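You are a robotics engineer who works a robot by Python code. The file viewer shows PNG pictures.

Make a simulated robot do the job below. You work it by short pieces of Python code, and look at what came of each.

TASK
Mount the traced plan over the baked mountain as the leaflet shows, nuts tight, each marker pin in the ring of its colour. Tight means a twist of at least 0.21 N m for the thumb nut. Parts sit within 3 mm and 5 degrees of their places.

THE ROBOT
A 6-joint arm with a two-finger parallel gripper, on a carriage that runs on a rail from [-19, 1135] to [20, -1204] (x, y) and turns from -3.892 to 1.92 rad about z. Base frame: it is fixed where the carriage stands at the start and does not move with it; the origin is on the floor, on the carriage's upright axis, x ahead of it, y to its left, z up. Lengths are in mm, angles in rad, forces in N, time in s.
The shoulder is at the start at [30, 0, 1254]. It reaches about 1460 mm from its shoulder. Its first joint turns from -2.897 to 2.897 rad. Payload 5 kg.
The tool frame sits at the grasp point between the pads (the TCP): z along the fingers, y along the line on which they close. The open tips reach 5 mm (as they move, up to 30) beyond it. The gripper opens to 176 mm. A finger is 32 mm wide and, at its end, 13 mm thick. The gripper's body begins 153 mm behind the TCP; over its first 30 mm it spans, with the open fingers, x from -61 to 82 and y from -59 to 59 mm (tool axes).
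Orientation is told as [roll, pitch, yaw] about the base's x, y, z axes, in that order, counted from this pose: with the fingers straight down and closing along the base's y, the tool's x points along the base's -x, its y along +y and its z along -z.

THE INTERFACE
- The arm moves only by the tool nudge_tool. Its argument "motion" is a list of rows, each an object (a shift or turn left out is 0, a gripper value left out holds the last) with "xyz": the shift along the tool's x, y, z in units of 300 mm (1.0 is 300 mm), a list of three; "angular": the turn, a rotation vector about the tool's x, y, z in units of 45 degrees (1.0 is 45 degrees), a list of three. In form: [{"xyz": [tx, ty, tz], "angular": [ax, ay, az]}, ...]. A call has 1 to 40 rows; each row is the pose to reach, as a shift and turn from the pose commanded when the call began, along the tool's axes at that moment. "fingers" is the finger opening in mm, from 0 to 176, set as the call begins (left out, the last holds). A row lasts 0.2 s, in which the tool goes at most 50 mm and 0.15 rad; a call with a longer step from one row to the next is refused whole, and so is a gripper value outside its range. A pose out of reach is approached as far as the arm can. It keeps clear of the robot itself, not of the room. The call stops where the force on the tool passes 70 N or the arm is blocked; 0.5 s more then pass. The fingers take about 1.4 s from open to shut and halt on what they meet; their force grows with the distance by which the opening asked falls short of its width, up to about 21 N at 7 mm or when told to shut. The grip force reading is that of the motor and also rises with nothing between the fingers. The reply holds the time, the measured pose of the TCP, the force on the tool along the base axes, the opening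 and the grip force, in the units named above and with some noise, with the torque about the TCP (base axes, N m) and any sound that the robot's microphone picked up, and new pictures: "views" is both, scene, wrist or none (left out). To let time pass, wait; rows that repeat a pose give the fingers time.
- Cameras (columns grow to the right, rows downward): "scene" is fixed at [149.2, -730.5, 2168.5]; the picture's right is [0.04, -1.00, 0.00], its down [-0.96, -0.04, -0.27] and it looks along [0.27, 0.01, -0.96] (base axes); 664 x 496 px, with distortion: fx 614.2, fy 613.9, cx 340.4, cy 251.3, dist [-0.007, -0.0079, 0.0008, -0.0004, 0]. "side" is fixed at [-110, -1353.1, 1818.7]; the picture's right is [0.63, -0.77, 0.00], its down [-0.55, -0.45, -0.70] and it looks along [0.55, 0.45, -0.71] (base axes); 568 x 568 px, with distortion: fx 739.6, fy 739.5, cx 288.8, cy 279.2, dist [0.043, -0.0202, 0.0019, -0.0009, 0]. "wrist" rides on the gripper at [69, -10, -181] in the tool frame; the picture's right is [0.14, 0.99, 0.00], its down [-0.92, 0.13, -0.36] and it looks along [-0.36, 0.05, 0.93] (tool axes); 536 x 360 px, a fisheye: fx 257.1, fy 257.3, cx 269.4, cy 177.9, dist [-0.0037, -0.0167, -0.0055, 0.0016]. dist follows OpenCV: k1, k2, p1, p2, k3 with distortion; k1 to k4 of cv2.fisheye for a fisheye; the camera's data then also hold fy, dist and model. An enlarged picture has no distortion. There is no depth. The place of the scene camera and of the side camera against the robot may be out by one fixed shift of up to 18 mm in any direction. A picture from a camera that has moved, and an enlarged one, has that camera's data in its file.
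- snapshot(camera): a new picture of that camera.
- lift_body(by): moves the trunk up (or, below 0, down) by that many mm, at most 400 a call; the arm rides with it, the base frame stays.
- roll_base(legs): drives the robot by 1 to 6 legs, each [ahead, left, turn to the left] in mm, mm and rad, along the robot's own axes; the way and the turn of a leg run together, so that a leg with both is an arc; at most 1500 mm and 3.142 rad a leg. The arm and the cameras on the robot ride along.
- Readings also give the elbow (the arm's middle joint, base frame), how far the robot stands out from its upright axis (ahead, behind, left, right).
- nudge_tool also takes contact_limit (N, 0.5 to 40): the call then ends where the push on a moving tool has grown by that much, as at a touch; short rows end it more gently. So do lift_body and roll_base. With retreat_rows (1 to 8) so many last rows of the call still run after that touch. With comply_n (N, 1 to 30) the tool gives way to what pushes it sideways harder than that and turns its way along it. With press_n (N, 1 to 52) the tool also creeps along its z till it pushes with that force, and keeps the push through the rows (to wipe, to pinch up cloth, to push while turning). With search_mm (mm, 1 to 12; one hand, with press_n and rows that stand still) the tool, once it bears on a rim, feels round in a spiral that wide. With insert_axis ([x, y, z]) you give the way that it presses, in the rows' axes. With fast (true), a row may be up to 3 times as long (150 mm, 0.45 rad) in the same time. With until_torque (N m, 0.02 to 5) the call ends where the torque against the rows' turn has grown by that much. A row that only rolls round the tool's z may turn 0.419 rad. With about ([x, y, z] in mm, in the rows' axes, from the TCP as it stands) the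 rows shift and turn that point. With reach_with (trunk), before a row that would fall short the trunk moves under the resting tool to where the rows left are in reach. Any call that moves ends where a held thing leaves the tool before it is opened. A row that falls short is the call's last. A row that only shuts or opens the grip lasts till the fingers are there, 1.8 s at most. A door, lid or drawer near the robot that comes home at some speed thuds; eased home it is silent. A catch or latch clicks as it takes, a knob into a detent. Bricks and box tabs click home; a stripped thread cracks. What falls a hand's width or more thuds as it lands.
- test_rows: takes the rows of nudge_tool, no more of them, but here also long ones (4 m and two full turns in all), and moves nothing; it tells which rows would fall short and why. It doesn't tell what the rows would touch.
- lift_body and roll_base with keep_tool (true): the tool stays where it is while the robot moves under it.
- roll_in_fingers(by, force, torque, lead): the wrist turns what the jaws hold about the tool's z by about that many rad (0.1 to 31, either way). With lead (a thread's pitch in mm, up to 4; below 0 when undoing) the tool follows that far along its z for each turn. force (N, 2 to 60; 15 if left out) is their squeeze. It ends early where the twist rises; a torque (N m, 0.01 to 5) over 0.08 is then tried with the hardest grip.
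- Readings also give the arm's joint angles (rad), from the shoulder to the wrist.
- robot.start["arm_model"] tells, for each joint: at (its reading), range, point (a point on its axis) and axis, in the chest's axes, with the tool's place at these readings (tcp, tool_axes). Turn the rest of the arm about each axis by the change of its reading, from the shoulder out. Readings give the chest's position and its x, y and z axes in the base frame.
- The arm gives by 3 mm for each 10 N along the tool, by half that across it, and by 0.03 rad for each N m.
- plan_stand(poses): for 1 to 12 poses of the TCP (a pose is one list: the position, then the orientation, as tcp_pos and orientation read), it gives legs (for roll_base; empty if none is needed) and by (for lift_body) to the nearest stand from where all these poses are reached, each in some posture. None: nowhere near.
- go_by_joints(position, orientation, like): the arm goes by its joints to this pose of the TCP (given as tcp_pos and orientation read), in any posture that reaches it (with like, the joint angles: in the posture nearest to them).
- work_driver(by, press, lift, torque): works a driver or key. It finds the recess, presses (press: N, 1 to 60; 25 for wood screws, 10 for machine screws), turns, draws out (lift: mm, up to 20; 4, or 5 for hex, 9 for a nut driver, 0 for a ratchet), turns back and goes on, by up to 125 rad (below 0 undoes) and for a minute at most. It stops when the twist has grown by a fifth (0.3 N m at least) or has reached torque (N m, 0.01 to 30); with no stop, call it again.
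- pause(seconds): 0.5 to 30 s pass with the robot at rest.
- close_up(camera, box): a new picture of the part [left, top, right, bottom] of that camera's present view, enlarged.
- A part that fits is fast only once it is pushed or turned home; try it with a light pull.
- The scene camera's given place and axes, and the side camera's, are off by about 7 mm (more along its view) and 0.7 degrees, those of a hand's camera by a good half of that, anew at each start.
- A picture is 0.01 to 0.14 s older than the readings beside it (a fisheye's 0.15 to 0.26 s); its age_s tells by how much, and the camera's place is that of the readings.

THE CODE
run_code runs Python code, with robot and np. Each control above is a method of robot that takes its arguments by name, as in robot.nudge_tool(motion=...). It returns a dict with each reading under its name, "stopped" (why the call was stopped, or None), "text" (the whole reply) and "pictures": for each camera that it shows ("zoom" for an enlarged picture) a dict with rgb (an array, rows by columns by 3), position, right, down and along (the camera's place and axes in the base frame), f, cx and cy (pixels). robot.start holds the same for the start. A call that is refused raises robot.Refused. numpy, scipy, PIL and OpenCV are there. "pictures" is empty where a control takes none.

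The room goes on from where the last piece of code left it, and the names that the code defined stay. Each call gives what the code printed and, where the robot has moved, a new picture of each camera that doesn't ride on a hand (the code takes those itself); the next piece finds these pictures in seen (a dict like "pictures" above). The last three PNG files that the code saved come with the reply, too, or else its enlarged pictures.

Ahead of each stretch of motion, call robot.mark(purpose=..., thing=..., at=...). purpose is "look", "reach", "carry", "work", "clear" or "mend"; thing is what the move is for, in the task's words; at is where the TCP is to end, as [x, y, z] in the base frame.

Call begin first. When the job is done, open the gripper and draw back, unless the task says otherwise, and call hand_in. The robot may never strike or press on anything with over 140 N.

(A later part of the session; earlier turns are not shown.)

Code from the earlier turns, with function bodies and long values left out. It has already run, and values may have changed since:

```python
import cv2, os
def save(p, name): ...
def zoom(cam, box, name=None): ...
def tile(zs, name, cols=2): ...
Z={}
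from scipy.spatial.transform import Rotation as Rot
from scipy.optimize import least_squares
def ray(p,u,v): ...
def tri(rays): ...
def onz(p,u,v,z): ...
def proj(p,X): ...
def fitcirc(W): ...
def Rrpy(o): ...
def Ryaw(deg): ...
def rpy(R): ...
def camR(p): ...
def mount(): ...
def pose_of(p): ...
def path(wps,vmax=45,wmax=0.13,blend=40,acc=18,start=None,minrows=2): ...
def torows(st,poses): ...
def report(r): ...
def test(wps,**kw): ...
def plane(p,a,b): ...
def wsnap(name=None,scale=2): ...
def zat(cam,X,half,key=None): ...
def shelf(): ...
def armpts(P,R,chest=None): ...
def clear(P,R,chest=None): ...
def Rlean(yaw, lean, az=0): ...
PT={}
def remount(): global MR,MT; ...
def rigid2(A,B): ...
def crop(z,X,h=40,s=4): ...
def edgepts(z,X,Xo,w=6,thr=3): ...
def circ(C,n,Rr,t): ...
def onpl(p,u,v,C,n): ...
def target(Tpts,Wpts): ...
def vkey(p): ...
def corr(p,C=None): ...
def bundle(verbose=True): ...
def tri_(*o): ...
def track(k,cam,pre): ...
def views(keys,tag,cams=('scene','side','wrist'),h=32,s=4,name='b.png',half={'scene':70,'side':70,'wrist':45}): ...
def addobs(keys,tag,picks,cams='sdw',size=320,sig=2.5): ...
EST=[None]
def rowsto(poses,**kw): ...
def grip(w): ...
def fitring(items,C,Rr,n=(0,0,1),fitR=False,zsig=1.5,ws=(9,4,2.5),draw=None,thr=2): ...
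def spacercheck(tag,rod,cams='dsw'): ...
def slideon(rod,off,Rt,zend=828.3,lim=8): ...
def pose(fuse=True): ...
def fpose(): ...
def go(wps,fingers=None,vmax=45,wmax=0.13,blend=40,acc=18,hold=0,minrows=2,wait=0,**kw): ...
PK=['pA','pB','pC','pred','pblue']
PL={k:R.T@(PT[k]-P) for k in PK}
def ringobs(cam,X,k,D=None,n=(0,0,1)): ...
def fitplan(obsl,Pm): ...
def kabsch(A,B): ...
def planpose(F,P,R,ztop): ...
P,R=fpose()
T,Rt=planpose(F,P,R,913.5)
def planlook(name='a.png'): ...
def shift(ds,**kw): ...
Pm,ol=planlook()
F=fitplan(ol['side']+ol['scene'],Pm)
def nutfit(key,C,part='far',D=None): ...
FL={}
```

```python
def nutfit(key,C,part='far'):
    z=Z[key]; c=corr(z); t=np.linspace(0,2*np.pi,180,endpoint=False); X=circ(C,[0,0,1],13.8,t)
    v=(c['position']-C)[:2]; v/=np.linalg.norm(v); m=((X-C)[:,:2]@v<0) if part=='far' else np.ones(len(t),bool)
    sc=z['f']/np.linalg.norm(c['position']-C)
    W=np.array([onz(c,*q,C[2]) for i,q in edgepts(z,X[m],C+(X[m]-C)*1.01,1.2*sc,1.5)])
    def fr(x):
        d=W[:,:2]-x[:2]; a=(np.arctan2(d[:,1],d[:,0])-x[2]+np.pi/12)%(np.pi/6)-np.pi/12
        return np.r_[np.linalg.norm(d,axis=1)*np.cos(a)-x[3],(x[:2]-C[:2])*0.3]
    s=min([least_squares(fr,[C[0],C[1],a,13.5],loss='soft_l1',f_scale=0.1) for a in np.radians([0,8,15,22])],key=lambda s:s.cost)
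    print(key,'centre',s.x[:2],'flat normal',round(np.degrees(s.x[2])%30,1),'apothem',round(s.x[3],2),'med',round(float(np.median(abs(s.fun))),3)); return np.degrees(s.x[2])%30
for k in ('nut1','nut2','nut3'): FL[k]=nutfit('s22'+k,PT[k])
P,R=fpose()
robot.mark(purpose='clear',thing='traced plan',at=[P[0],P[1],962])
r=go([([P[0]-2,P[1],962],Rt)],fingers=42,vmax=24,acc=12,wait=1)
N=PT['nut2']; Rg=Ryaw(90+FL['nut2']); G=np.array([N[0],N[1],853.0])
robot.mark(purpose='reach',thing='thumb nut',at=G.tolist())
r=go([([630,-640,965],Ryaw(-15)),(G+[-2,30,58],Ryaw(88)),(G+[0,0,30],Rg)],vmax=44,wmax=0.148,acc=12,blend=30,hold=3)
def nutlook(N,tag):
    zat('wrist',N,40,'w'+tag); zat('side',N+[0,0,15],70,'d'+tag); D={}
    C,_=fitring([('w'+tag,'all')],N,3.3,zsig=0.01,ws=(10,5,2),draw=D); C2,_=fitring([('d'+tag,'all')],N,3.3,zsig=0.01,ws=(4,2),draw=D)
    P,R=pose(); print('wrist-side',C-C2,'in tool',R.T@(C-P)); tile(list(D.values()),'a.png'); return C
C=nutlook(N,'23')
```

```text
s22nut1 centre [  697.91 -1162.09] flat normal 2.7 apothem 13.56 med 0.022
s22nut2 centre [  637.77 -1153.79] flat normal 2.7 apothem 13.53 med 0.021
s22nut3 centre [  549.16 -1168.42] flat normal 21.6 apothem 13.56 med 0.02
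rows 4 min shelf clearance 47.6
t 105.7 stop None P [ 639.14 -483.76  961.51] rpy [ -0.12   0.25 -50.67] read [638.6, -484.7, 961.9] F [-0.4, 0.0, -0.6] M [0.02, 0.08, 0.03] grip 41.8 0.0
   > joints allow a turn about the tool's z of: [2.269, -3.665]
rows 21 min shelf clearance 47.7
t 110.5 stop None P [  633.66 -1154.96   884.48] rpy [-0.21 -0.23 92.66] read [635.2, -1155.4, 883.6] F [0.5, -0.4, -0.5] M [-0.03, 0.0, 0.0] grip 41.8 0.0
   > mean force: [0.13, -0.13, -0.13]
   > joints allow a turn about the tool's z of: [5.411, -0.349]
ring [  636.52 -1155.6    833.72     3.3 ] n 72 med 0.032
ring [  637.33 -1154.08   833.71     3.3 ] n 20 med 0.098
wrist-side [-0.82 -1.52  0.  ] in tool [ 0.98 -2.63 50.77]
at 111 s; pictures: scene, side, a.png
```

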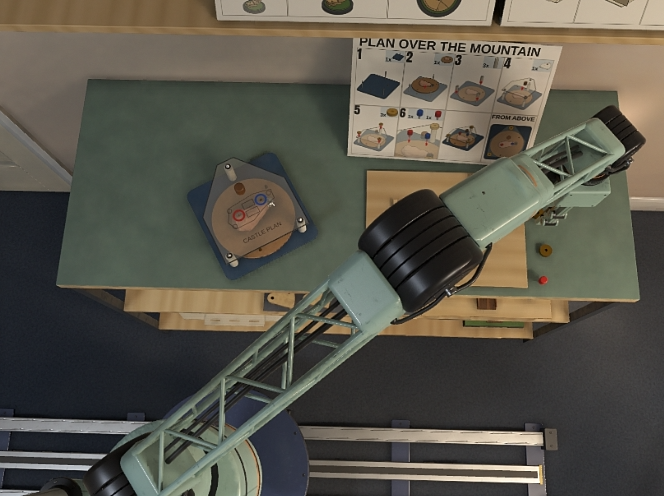

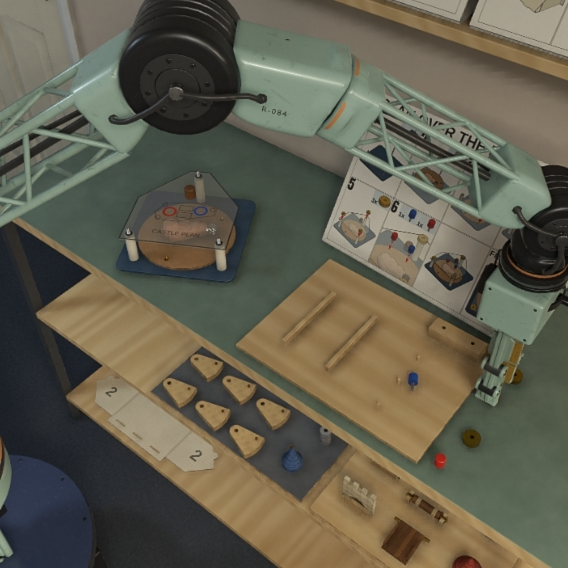

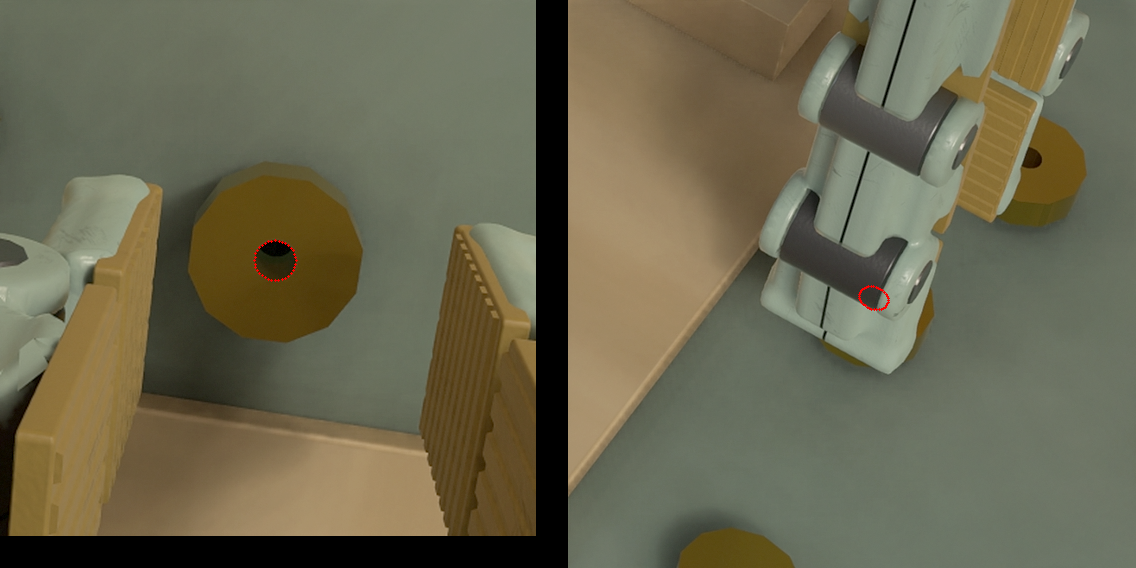

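```python
EST[0]=pose(); G=np.array([C[0],C[1],853.3])
r=go([(G+[0,0,18],Rg),(G,Rg)],fingers=38,vmax=12,acc=5,blend=6,hold=2)
def nutintool(tag,z0,name='a.png'):
    P,R=pose(); N=P+R@[0,0,z0]; zat('wrist',N,30,'w'+tag); D={}
    C,rr=fitring([('w'+tag,'all')],N,3.3,n=-R[:,2],fitR=True,zsig=0.01,ws=(10,5,2),draw=D)
    cam=corr(Z['w'+tag])['position']; nutfit('w'+tag,C); tile(list(D.values()),name,1)
    v=R.T@(C-P); print('nut top in tool',v); return v
P,R=fpose(); v=nutintool('24',P[2]-833.8)
```

```text
rows 5 min shelf clearance 98.4
t 112.0 stop None P [  637.22 -1154.92   853.62] rpy [ 0.35  0.4  92.62] read [638.0, -1155.1, 853.2] F [0.3, 0.3, 0.6] M [0.03, 0.0, 0.01] grip 37.8 0.1
   > mean force: [-0.52, 0.09, -0.33]
   > joints allow a turn about the tool's z of: [5.411, -0.349]
ring [  636.99 -1155.47   834.01     3.33] n 72 med 0.004
w24 centre [  637.01 -1155.51] flat normal 2.7 apothem 13.61 med 0.011
nut top in tool [ 0.41  0.13 19.61]
at 112 s; pictures: scene, side, a.png
```

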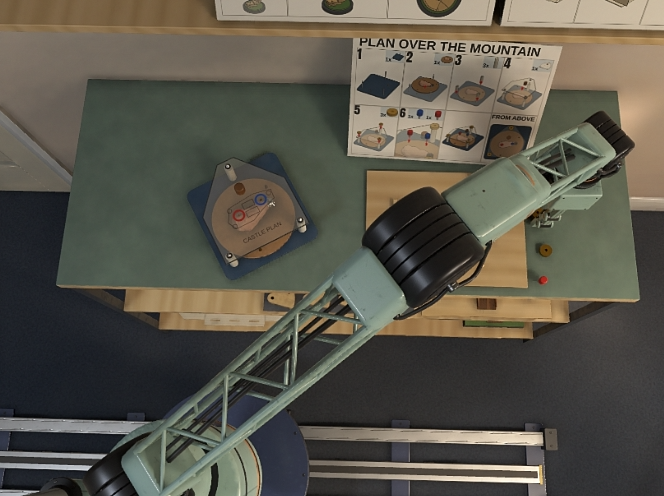

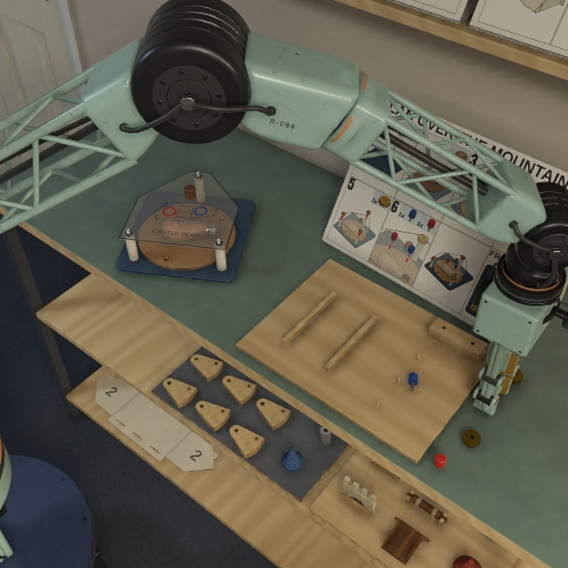

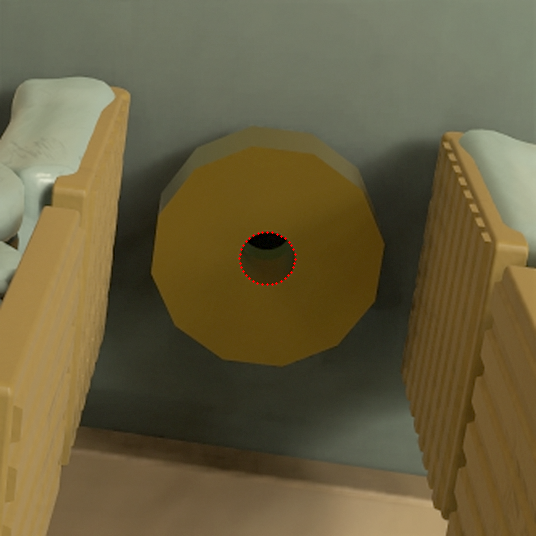

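```python
r=grip(0); EST[0]=None
assert 24<r['grip_width']<30
v=nutintool('25',19,'b.png'); NT=v.copy(); NB=v+[0,0,13]
P,R=fpose(); Rt=Ryaw(140); T=PT['rC']+[0,0,5]-Rt@NB
robot.mark(purpose='carry',thing='thumb nut',at=(T-[0,0,7]).tolist())
r=go([(P+[0,0,70],Rg),(T+[3,-28,22],Rt),(T+[0,0,12],Rt),(T,Rt)],vmax=46,acc=9,blend=25,hold=3)
def nutcheck(tag,rod):
    P,R=pose(); b=P+R@NB; D={}
    zat('side',b,60,'d'+tag); zat('scene',b,70,'s'+tag); zat('wrist',b,40,'w'+tag)
    print('predicted offset',b-PT[rod],'fused',fpose()[0]+R@NB-PT[rod])
    for c in 'dsw':
        a=fitring([(c+tag,'all')],P+R@NT,3.3,zsig=0.01,ws=(7,4,2),draw=D)[0]; print(c,'hole',a-PT[rod])
    tile(list(D.values()),'a.png',3)
nutcheck('26','rC')
```

```text
t 112.8 stop None P [  637.14 -1154.94   853.51] rpy [ 0.34  0.4  92.61] read [637.9, -1155.1, 853.1] F [0.3, -0.4, 0.1] M [-0.01, -0.03, 0.01] grip 27.0 20.4
   > mean force: [0.0, 0.01, 0.12]
   > joints allow a turn about the tool's z of: [5.411, -0.349]
ring [  636.76 -1155.78   834.52     3.32] n 72 med 0.001
w25 centre [  636.76 -1155.65] flat normal 2.4 apothem 13.43 med 0.039
nut top in tool [ 0.69  0.31 19.  ]
rows 19 min shelf clearance 69.2
t 117.3 stop None P [ 577.03 -619.72  941.89] rpy [ -0.26  -0.25 139.82] read [578.2, -620.1, 941.5] F [-1.2, 1.4, -1.3] M [0.02, 0.01, 0.02] grip 27.0 20.4
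   > mean force: [0.05, 0.09, -0.34]
   > joints allow a turn about the tool's z of: [5.76, -0.175]
predicted offset [-0.45 -0.76  6.83] fused [ 0.14 -0.95  6.63]
ring [ 576.42 -621.56  922.89    3.3 ] n 17 med 0.075
d hole [-1.36 -2.11 19.83]
ring [ 575.43 -619.9   922.89    3.3 ] n 24 med 0.116
s hole [-2.35 -0.46 19.83]
ring [ 577.4  -620.28  922.89    3.3 ] n 72 med 0.039
w hole [-0.39 -0.83 19.83]
at 117 s; pictures: scene, side, b.png, a.png
```

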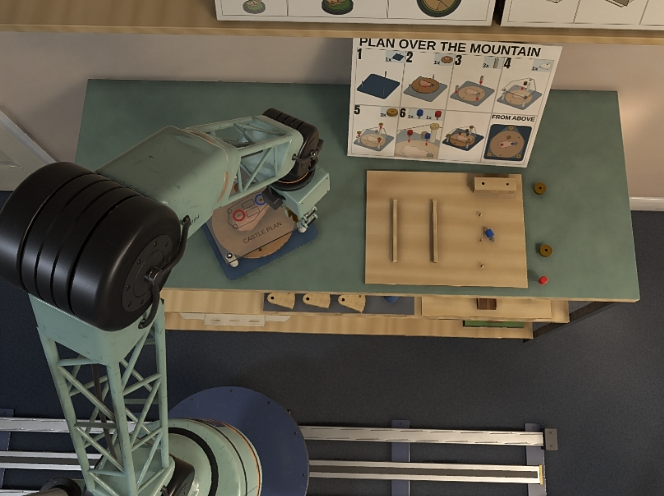

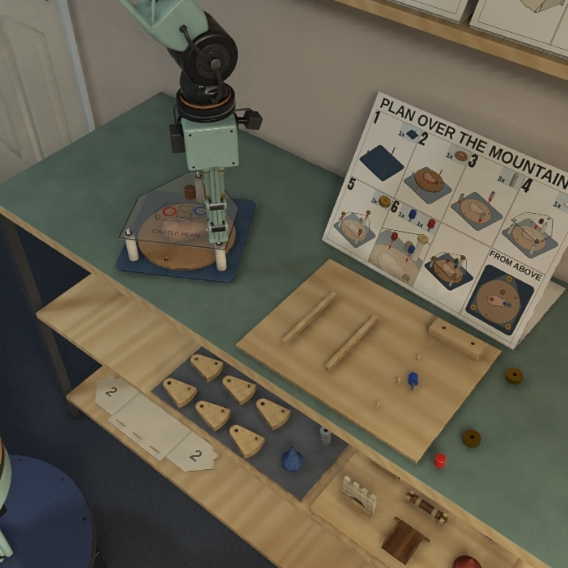

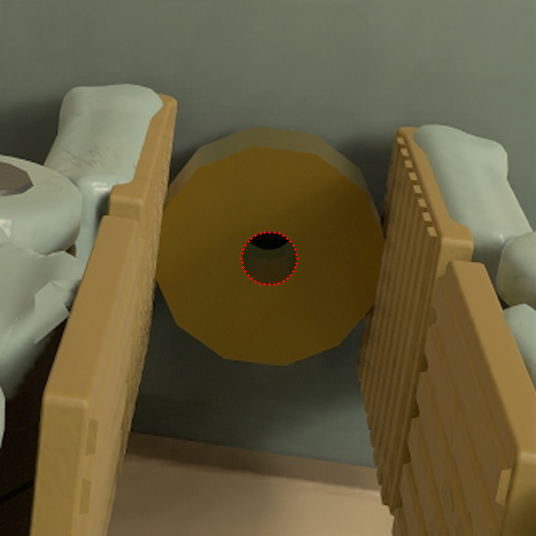

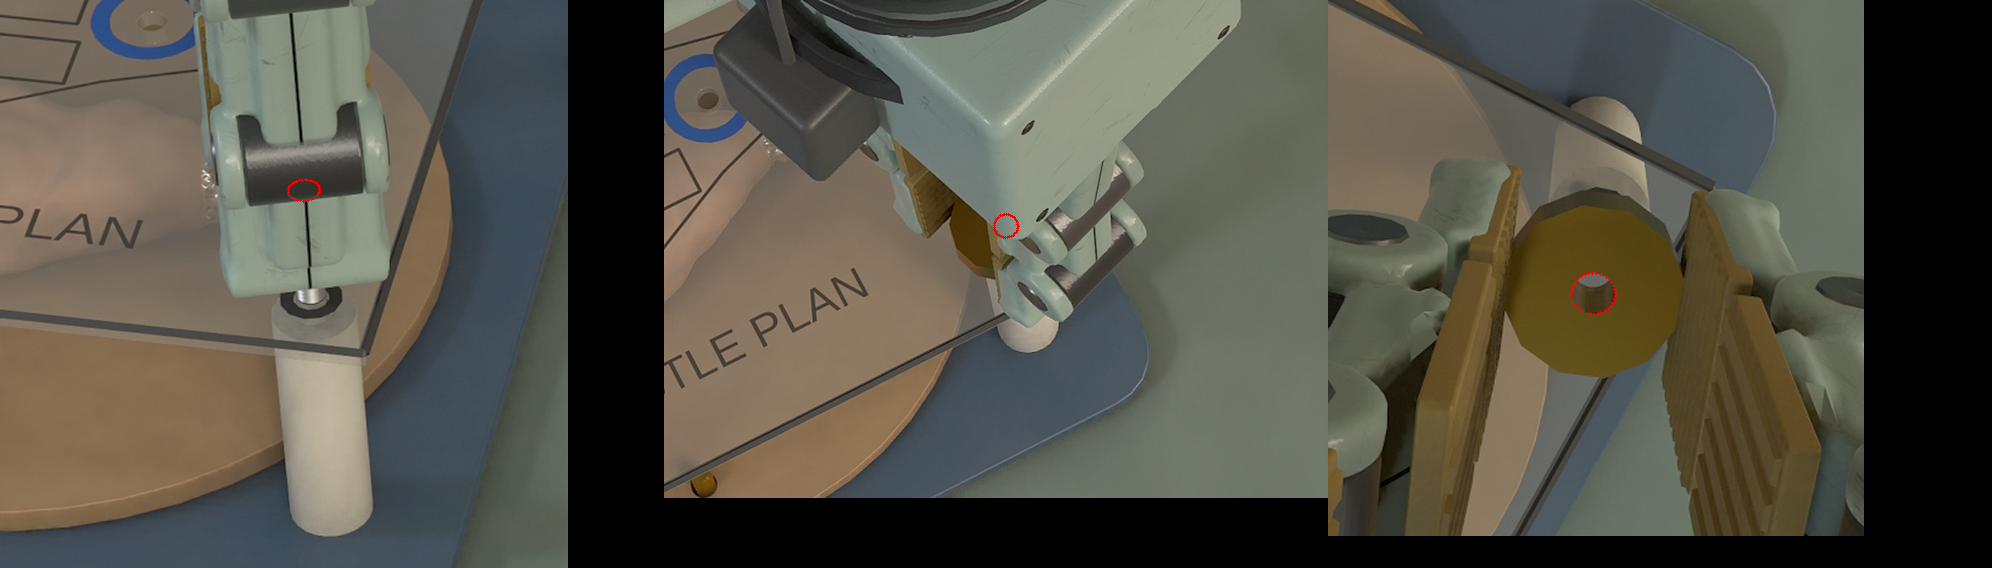

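```python
import io,contextlib
Q={k:np.r_[F[k][:2],890.7] for k in PK}
def planupdate():
    global Q
    ol=[]
    for cam in ('side','scene'):
        for k in PK:
            try: o,d,sc,rr=ringobs(cam,Q[k],k)
            except Exception: continue
            if sc>18 and min(abs(rr-6.61),abs(rr-13.46))<0.1: ol.append((k,o,d,cam))
    print([(k,c) for k,o,d,c in ol])
    W=[o+d*(890.7-o[2])/d[2] for k,o,d,c in ol]; th,f=rigid2([Q[k] for k,*_ in ol],W)
    new={k:np.r_[f(Q[k]),890.7] for k in PK}; print('plan moved',new['pred']-Q['pred'],round(th,3),'res',np.array([np.linalg.norm(new[k]-w) for (k,*_),w in zip(ol,W)])); Q=new
def truepose(name=None):
    p=wsnap(); p['cam']='wrist'; c=corr(p); ol=[]; D={}
    for k in PK:
        u,v=proj(p,Q[k])[0]
        if not(30<u<506 and 14<v<300): continue
        try: o,d,sc,rr=ringobs('wrist',Q[k],k,D)
        except Exception: continue
        if sc>15 and min(abs(rr-6.61)/6.61,abs(rr-13.46)/13.46)<0.018: ol.append((k,o,d))
    o=c['position']
    def fr(x): return np.concatenate([np.cross(Q[k]-o-x[:3],Rot.from_rotvec(x[3:]/1000).apply(d))/0.12 for k,_,d in ol]+[x/[1.2,1.2,1.2,2,2,2]])
    s=least_squares(fr,np.zeros(6),loss='soft_l1',f_scale=2); x=s.x
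    P,R=pose_of(p); dR=Rot.from_rotvec(x[3:]/1000).as_matrix(); P2=o+x[:3]+dR@(P-o)
    print('rings',[k for k,*_ in ol],'res',np.linalg.norm(s.fun[:-6].reshape(-1,3),axis=1)*0.12,'corr',P2-P,x[3:],'true',P2,np.degrees(rpy(dR@R)))
    if name: tile(list(D.values()),name,5)
    return P2,dR@R
planupdate()
P,R=truepose('a.png'); print('nut bottom - rod',P+R@NB-PT['rC'])
```

```text
[('pA', 'side'), ('pB', 'side'), ('pred', 'side'), ('pblue', 'side'), ('pB', 'scene'), ('pred', 'scene'), ('pblue', 'scene')]
plan moved [0.06 0.15 0.  ] 0.08 res [0.1  0.04 0.19 0.17 0.15 0.09 0.12]
rings ['pA', 'pred', 'pblue'] res [0.04 0.07 0.04] corr [-0.24  2.11 -0.4 ] [ 0.98 -0.48  0.63] true [ 576.79 -617.61  941.5 ] [ -0.32  -0.26 139.85]
nut bottom - rod [-0.67  1.38  6.43]
at 117 s; pictures: a.png
```

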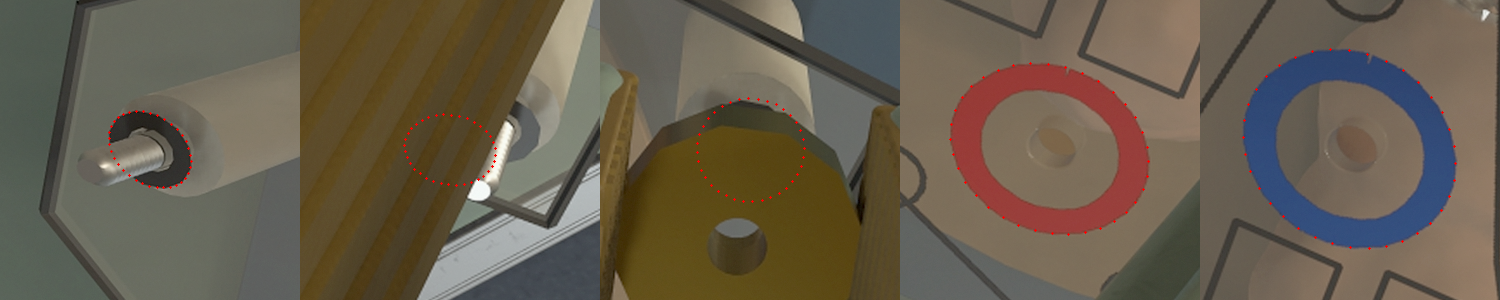

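```python
def lowernut(rod,P,R,Rt,lim=4):
    EST[0]=(P,R)
    return rowsto([(PT[rod]+[0,0,h]-Rt@NB,Rt) for h in (4.5,3,1.8,0.6,-0.6,-1.8,-3,-4.2,-5.4,-6.6,-7.8,-9)],contact_limit=lim)
r=lowernut('rC',P,R,Rt)
P,R=truepose(); print('nut bottom - rod',P+R@NB-PT['rC'])
tile([zat('wrist',P+R@NT,30),zat('side',PT['rC'],60)],'a.png')
```

```text
t 119.0 stop stopped in row 6: the force on the tool changed by as much as was asked; the commanded pose now lies on the row's line, as far along as the tool got P [ 578.3  -619.59  936.19] rpy [  0.19   0.06 139.77] read [579.9, -619.4, 934.5] F [0.2, 0.3, 0.0] M [-0.02, 0.01, 0.01] grip 27.0 20.6
   > joints allow a turn about the tool's z of: [5.76, -0.175]
   > stopped in row 6: the force on the tool changed by as much as was asked; the commanded pose now lies on the row's line, as far along as the tool got
rings ['pA', 'pred', 'pblue'] res [0.08 0.09 0.01] corr [ 0.44  1.01 -1.47] [ 0.4  -1.44  1.81] true [ 578.74 -618.58  934.73] [  0.12   0.11 139.87]
nut bottom - rod [ 1.29  0.09 -0.33]
at 119 s; pictures: scene, side, a.png
```

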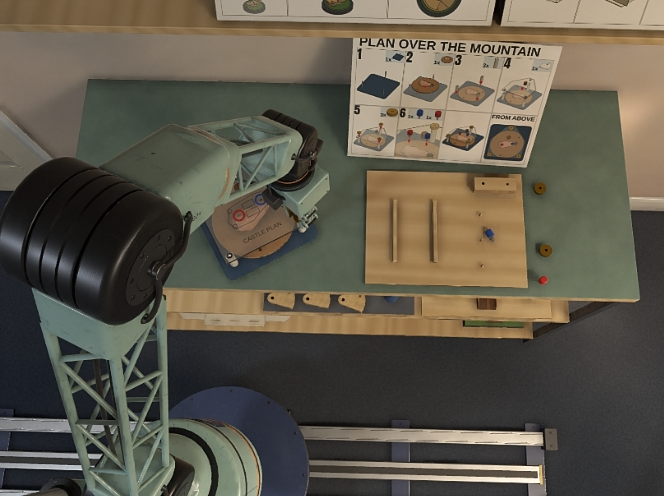

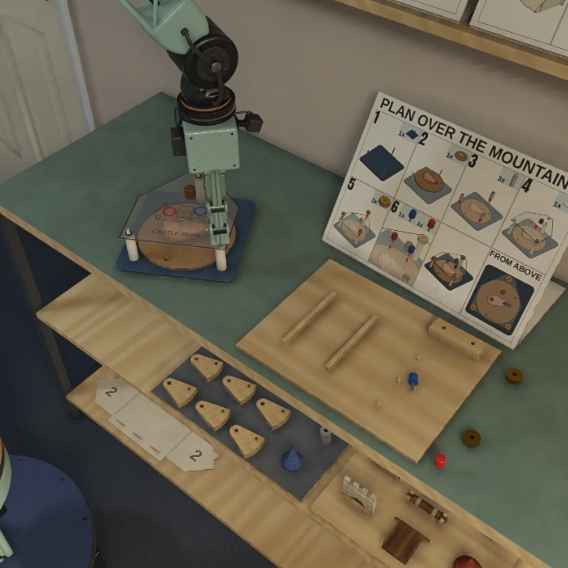

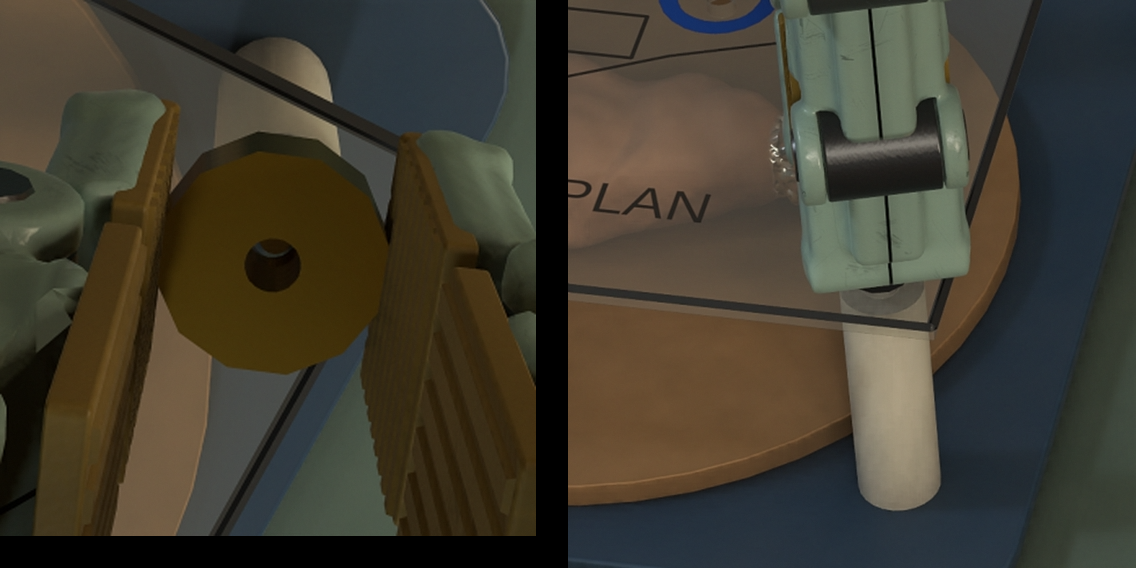

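```python
def holeview(P,R,rod,name='a.png'):
    Pc,Rc=pose(); z=zat('wrist',Pc+Rc@NT,12); z=crop(z,Pc+Rc@NT,130,2); z['rgb']=np.clip(z['rgb'].astype(float)*1.9,0,255).astype(np.uint8)
    im=np.ascontiguousarray(z['rgb']).copy(); t=np.linspace(0,2*np.pi,36)
    back=lambda X:(X-P)@R@Rc.T+Pc
    for X,col in ((circ(PT[rod],[0,0,1],2,t),(255,0,0)),(circ(P+R@NB,-R[:,2],3.3,t),(0,255,0)),(circ(P+R@NT,-R[:,2],3.3,t),(0,128,255))):
        for q in proj(corr(z),back(X)): cv2.circle(im,tuple(np.round(q).astype(int).tolist()),1,col,-1)
    tile([z['rgb'],im],name)
holeview(P,R,'rC')
```

```text
at 119 s; pictures: a.png
```

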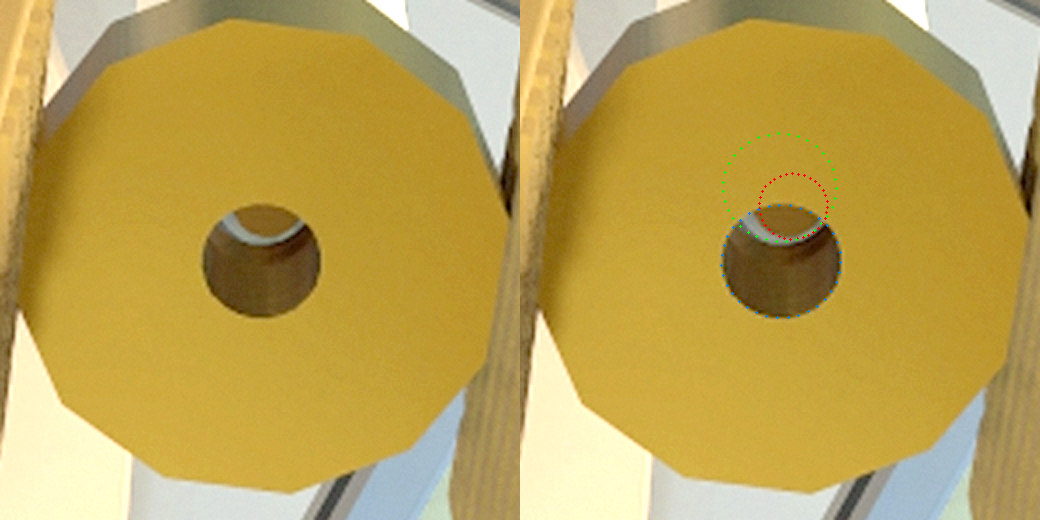

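```python
NB=NT+[0,0,12]
robot.mark(purpose='work',thing='thumb nut',at=[PT['rC'][0],PT['rC'][1],922])
r=shift([[-0.7,0,0],[-0.7,0,0],[-0.7,0,0]],press_n=4)
P,R=truepose(); print('nut bottom - rod',P+R@NB-PT['rC'])
holeview(P,R,'rC')
```

```text
t 120.0 stop None P [ 578.88 -619.07  931.87] rpy [  0.02   0.22 139.83] read [579.4, -619.7, 932.9] F [0.6, -0.3, -0.6] M [0.0, 0.01, 0.03] grip 27.0 20.1
   > mean force: [-0.26, 0.06, -0.59]
   > joints allow a turn about the tool's z of: [5.76, -0.175]
rings ['pA', 'pred', 'pblue'] res [0.04 0.04 0.04] corr [-0.41  0.69 -0.26] [0.5  0.32 0.39] true [ 578.46 -618.38  931.61] [  0.01   0.19 139.85]
nut bottom - rod [ 1.08  0.31 -2.44]
at 120 s; pictures: scene, side, a.png
```

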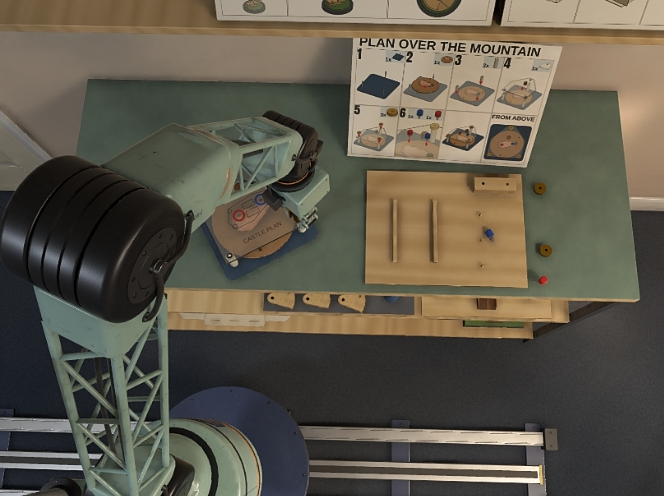

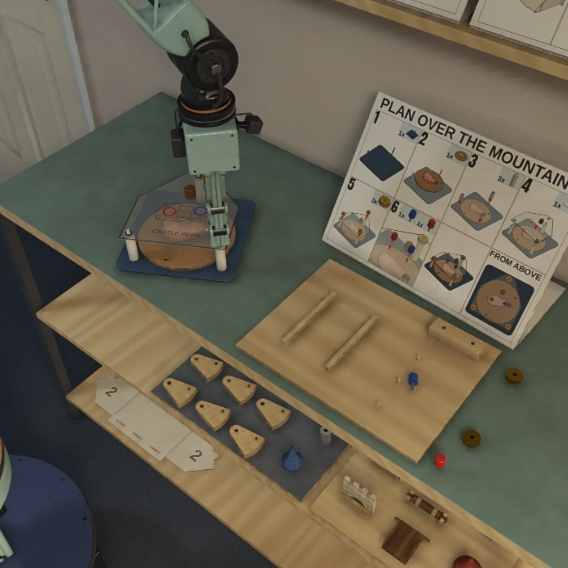

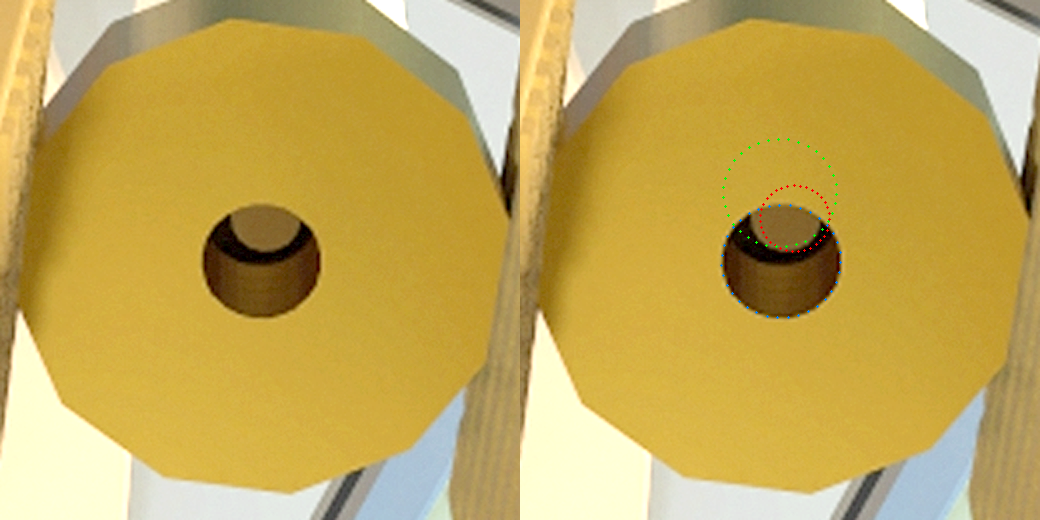

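```python
def twist(angs,**kw):
    rows=[{'xyz':[0,0,0],'angular':[0,0,a/(np.pi/4)]} for a in angs]
    r=report(robot.nudge_tool(motion=rows,**kw)); EST[0]=None; return r
angs=[0,0.1,0.3]+list(np.linspace(0.6,4.9,14))+[5.1,5.2]
r=twist(angs,press_n=4,until_torque=0.15)
P,R=truepose(); print('nut bottom - rod',P+R@NB-PT['rC'],'axis',P+R@[0,0,25]-PT['rC'])
holeview(P,R,'rC'); tile([zat('side',PT['rC'],60),zat('scene',PT['rC'],70)],'b.png')
```

```text
t 125.8 stop None P [ 577.51 -620.41  927.33] rpy [   0.23   -0.21 -157.97] read [578.9, -619.9, 926.2] F [-3.2, 0.7, 3.1] M [0.05, 0.09, 0.02] grip 26.1 20.7
   > joints allow a turn about the tool's z of: [0.524, -5.236]
rings ['pB', 'pred', 'pblue'] res [0.12 0.03 0.12] corr [-0.16  1.44 -1.28] [ 0.58 -0.62 42.74] true [ 577.36 -618.97  926.06] [   0.21   -0.17 -155.53]
nut bottom - rod [ 0.29  0.33 -8.  ] axis [-0.46  0.35 -2.  ]
at 126 s; pictures: scene, side, a.png, b.png
```

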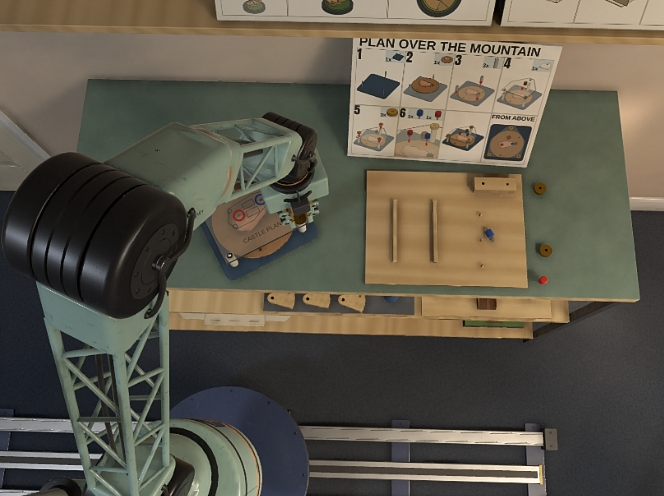

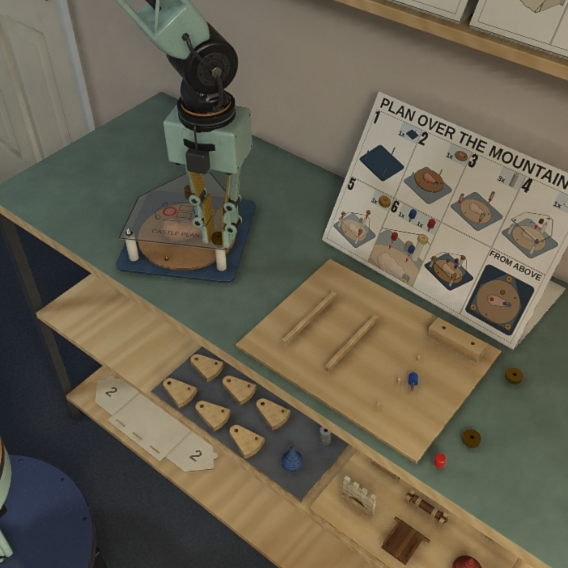

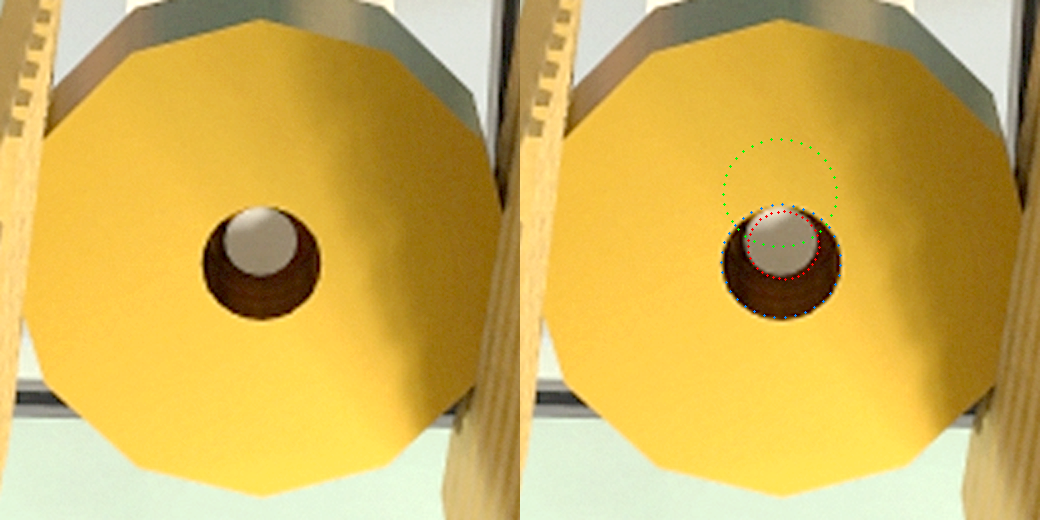

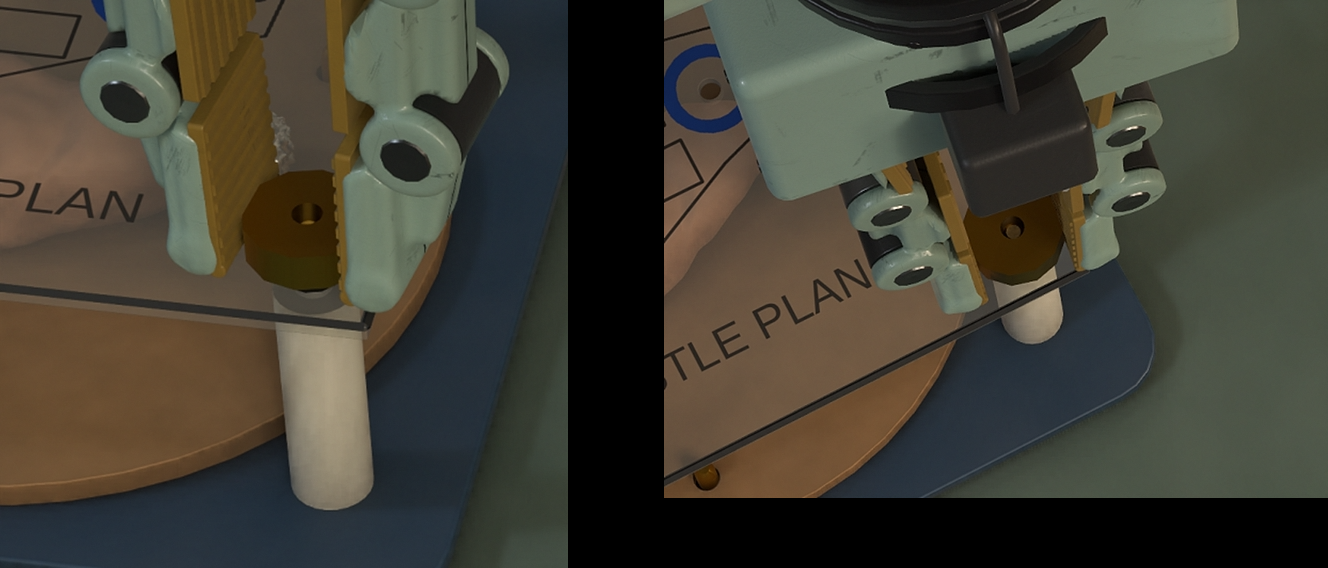

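```python
def nutz(rod,z0,name='b.png'):
    D={}; out=[]
    for cam,h in (('side',60),('scene',70)):
        key='nz'+cam; zat(cam,np.r_[PT[rod][:2],z0],h,key)
        with contextlib.redirect_stdout(io.StringIO()): C,rr=fitring([(key,'all')],np.r_[PT[rod][:2],z0],3.3,fitR=True,zsig=0.01,ws=(6,4,2),draw=D,thr=1)
        o=corr(Z[key])['position']; d=C-o; s=((PT[rod]-o)[:2]@d[:2])/(d[:2]@d[:2]); X=o+s*d
        print(cam,'nut top z',round(X[2],2),'lateral',round(float(np.linalg.norm((X-PT[rod])[:2])),2),'r',round(rr,2)); out.append(X[2])
    tile(list(D.values()),name); return out
z1=nutz('rC',907,'a.png')
def rewind(ang,up=0.0,d=(0,0),w=35):
    n=int(np.ceil(abs(ang)/0.38)); P,R=fpose(); v=(R.T@np.array([d[0],d[1],up])/300).tolist()
    rows=[{'xyz':[0,0,0],'angular':[0,0,0]},{'xyz':v,'angular':[0,0,-0.1/(np.pi/4)]}]+[{'xyz':v,'angular':[0,0,-a/(np.pi/4)]} for a in np.linspace(0.1,ang,n+1)[1:]]
    r=report(robot.nudge_tool(motion=rows,fingers=w)); EST[0]=None; return r
r=rewind(1.9,up=2.2,d=(-0.2,-0.2))
r=report(robot.roll_in_fingers(by=6.3,force=15,torque=0.28,lead=1.0))
z2=nutz('rC',906)
```

```text
side nut top z 907.13 lateral 0.05 r 3.31
scene nut top z 908.18 lateral 0.04 r 3.22
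t 128.4 stop None P [ 578.49 -620.98  926.93] rpy [  0.09  -0.15 -48.79] read [579.0, -620.6, 925.9] F [0.3, 0.8, 0.8] M [0.02, -0.01, 0.0] grip 34.9 0.1
   > joints allow a turn about the tool's z of: [2.443, -3.491]
t 147.6 stop None P [ 579.38 -619.67  926.04] rpy [ -0.19  -0.11 -50.32] read [579.6, -619.4, 924.0] F [0.0, -0.2, -1.7] M [0.01, 0.01, 0.0] grip 42.1 0.2
   > mean force: [-0.47, -0.09, 0.15]
   > fingers rolled: 6.301
   > strokes: 4
side nut top z 906.28 lateral 0.57 r 2.57
scene nut top z 904.15 lateral 0.22 r 2.21
at 148 s; pictures: scene, side, a.png, b.png
```

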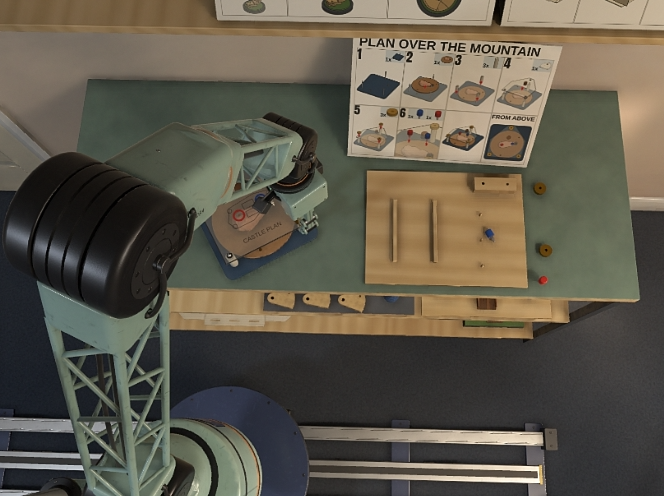

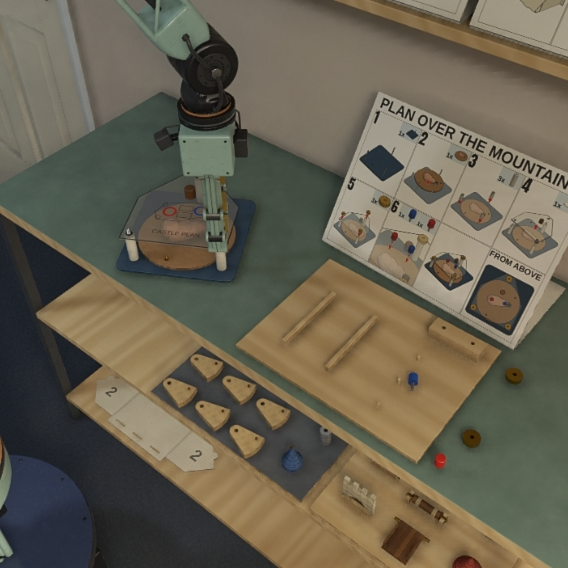

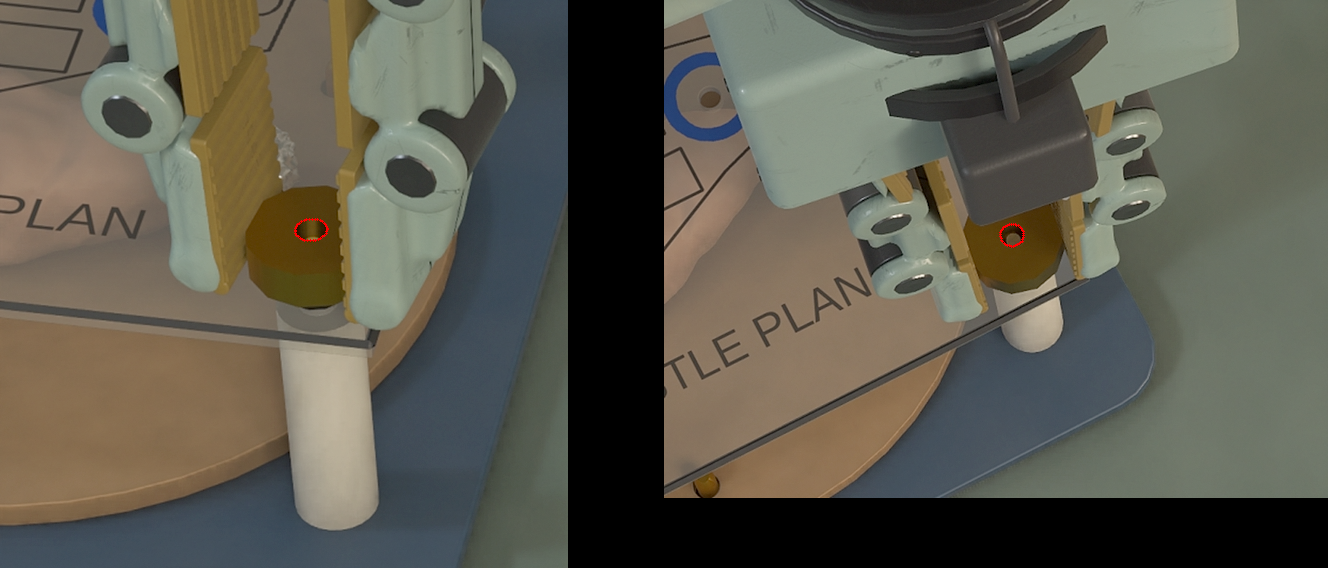

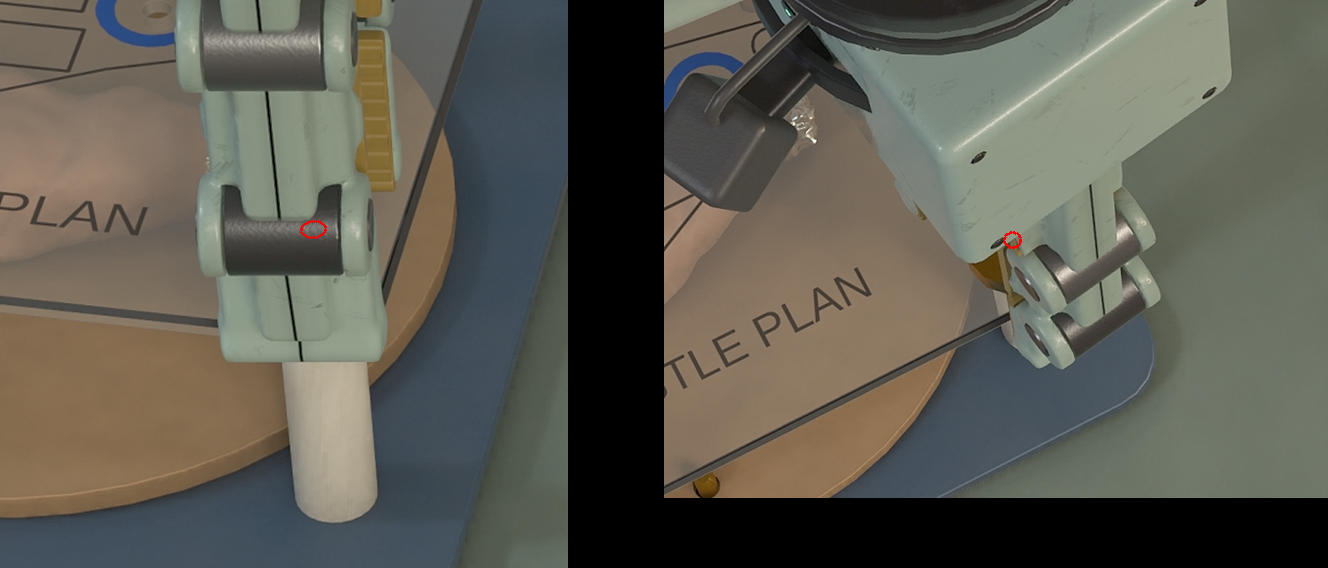

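```python
def nutdepth(rod,name='a.png',z0=906):
    P,R=truepose(); Pc,Rc=pose(); back=lambda X:(np.array(X)-P)@R@Rc.T+Pc
    C0=back(np.r_[PT[rod][:2],z0]); z=zat('wrist',C0,12); z=crop(z,C0,130,2); Z['nd']=z; D={}
    with contextlib.redirect_stdout(io.StringIO()):
        a,ra=fitring([('nd','all')],C0,3.3,fitR=True,zsig=0.01,ws=(8,5,2),draw=D,thr=0.5)
        b,rb=fitring([('nd','far')],back(PT[rod]),2.1,fitR=True,zsig=0.01,ws=(5,3,2),draw=D,thr=0.5)
    o=corr(z)['position']; d=a-o; s=((b-o)[:2]@d[:2])/(d[:2]@d[:2]); X=o+s*d
    print('nut top over rod tip',round(X[2]-b[2],2),'-> top z',round(PT[rod][2]+X[2]-b[2],2),'r',round(ra,2),round(rb,2),'| tool axis - rod',P+R@[0,0,24]-PT[rod],'rod in tool',Rc.T@(b-Pc))
    tile(list(D.values()),name,1); return PT[rod][2]+X[2]-b[2],P,R
nutdepth('rC');
```

```text
rings ['pA', 'pred', 'pblue'] res [0.03 0.09 0.15] corr [-1.59  0.02 -0.67] [ 0.73  0.76 -1.45] true [ 577.79 -619.66  925.37] [ -0.2   -0.05 -50.41]
nut top over rod tip 3.23 -> top z 906.29 r 3.21 2.04 | tool axis - rod [-0.05 -0.28 -1.69] rod in tool [ 0.35  0.69 22.31]
at 148 s; pictures: a.png
```

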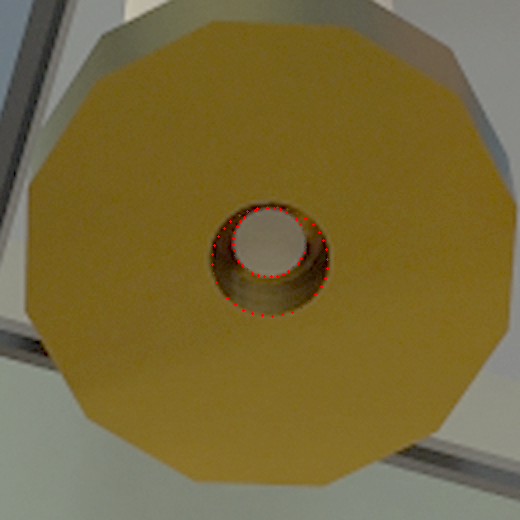

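```python
r=report(robot.roll_in_fingers(by=28,force=15,torque=0.30,lead=1.0))
nutdepth('rC',z0=903); tile([zat('side',PT['rC'],60),zat('scene',PT['rC'],70)],'b.png')
```

```text
t 188.6 stop the twist at the wrist rose to the torque asked for P [ 577.27 -619.93  921.88] rpy [  -0.18   -0.06 -125.02] read [579.5, -620.1, 922.0] F [0.1, -0.5, 0.4] M [-0.01, 0.0, 0.01] grip 42.5 0.0
   > mean force: [0.32, 0.13, 0.12]
   > fingers rolled: 14.329
   > strokes: 7
   > stopped: the twist at the wrist rose to the torque asked for
rings ['pB', 'pred', 'pblue'] res [0.02 0.05 0.04] corr [ 0.32  0.73 -0.13] [ 0.36 -0.01  0.25] true [ 577.59 -619.2   921.75] [  -0.2    -0.04 -125.01]
nut top over rod tip 2.34 -> top z 905.4 r 2.78 2.05 | tool axis - rod [-0.27  0.27 -5.31] rod in tool [ 0.54  0.3  18.69]
at 189 s; pictures: scene, side, a.png, b.png
```

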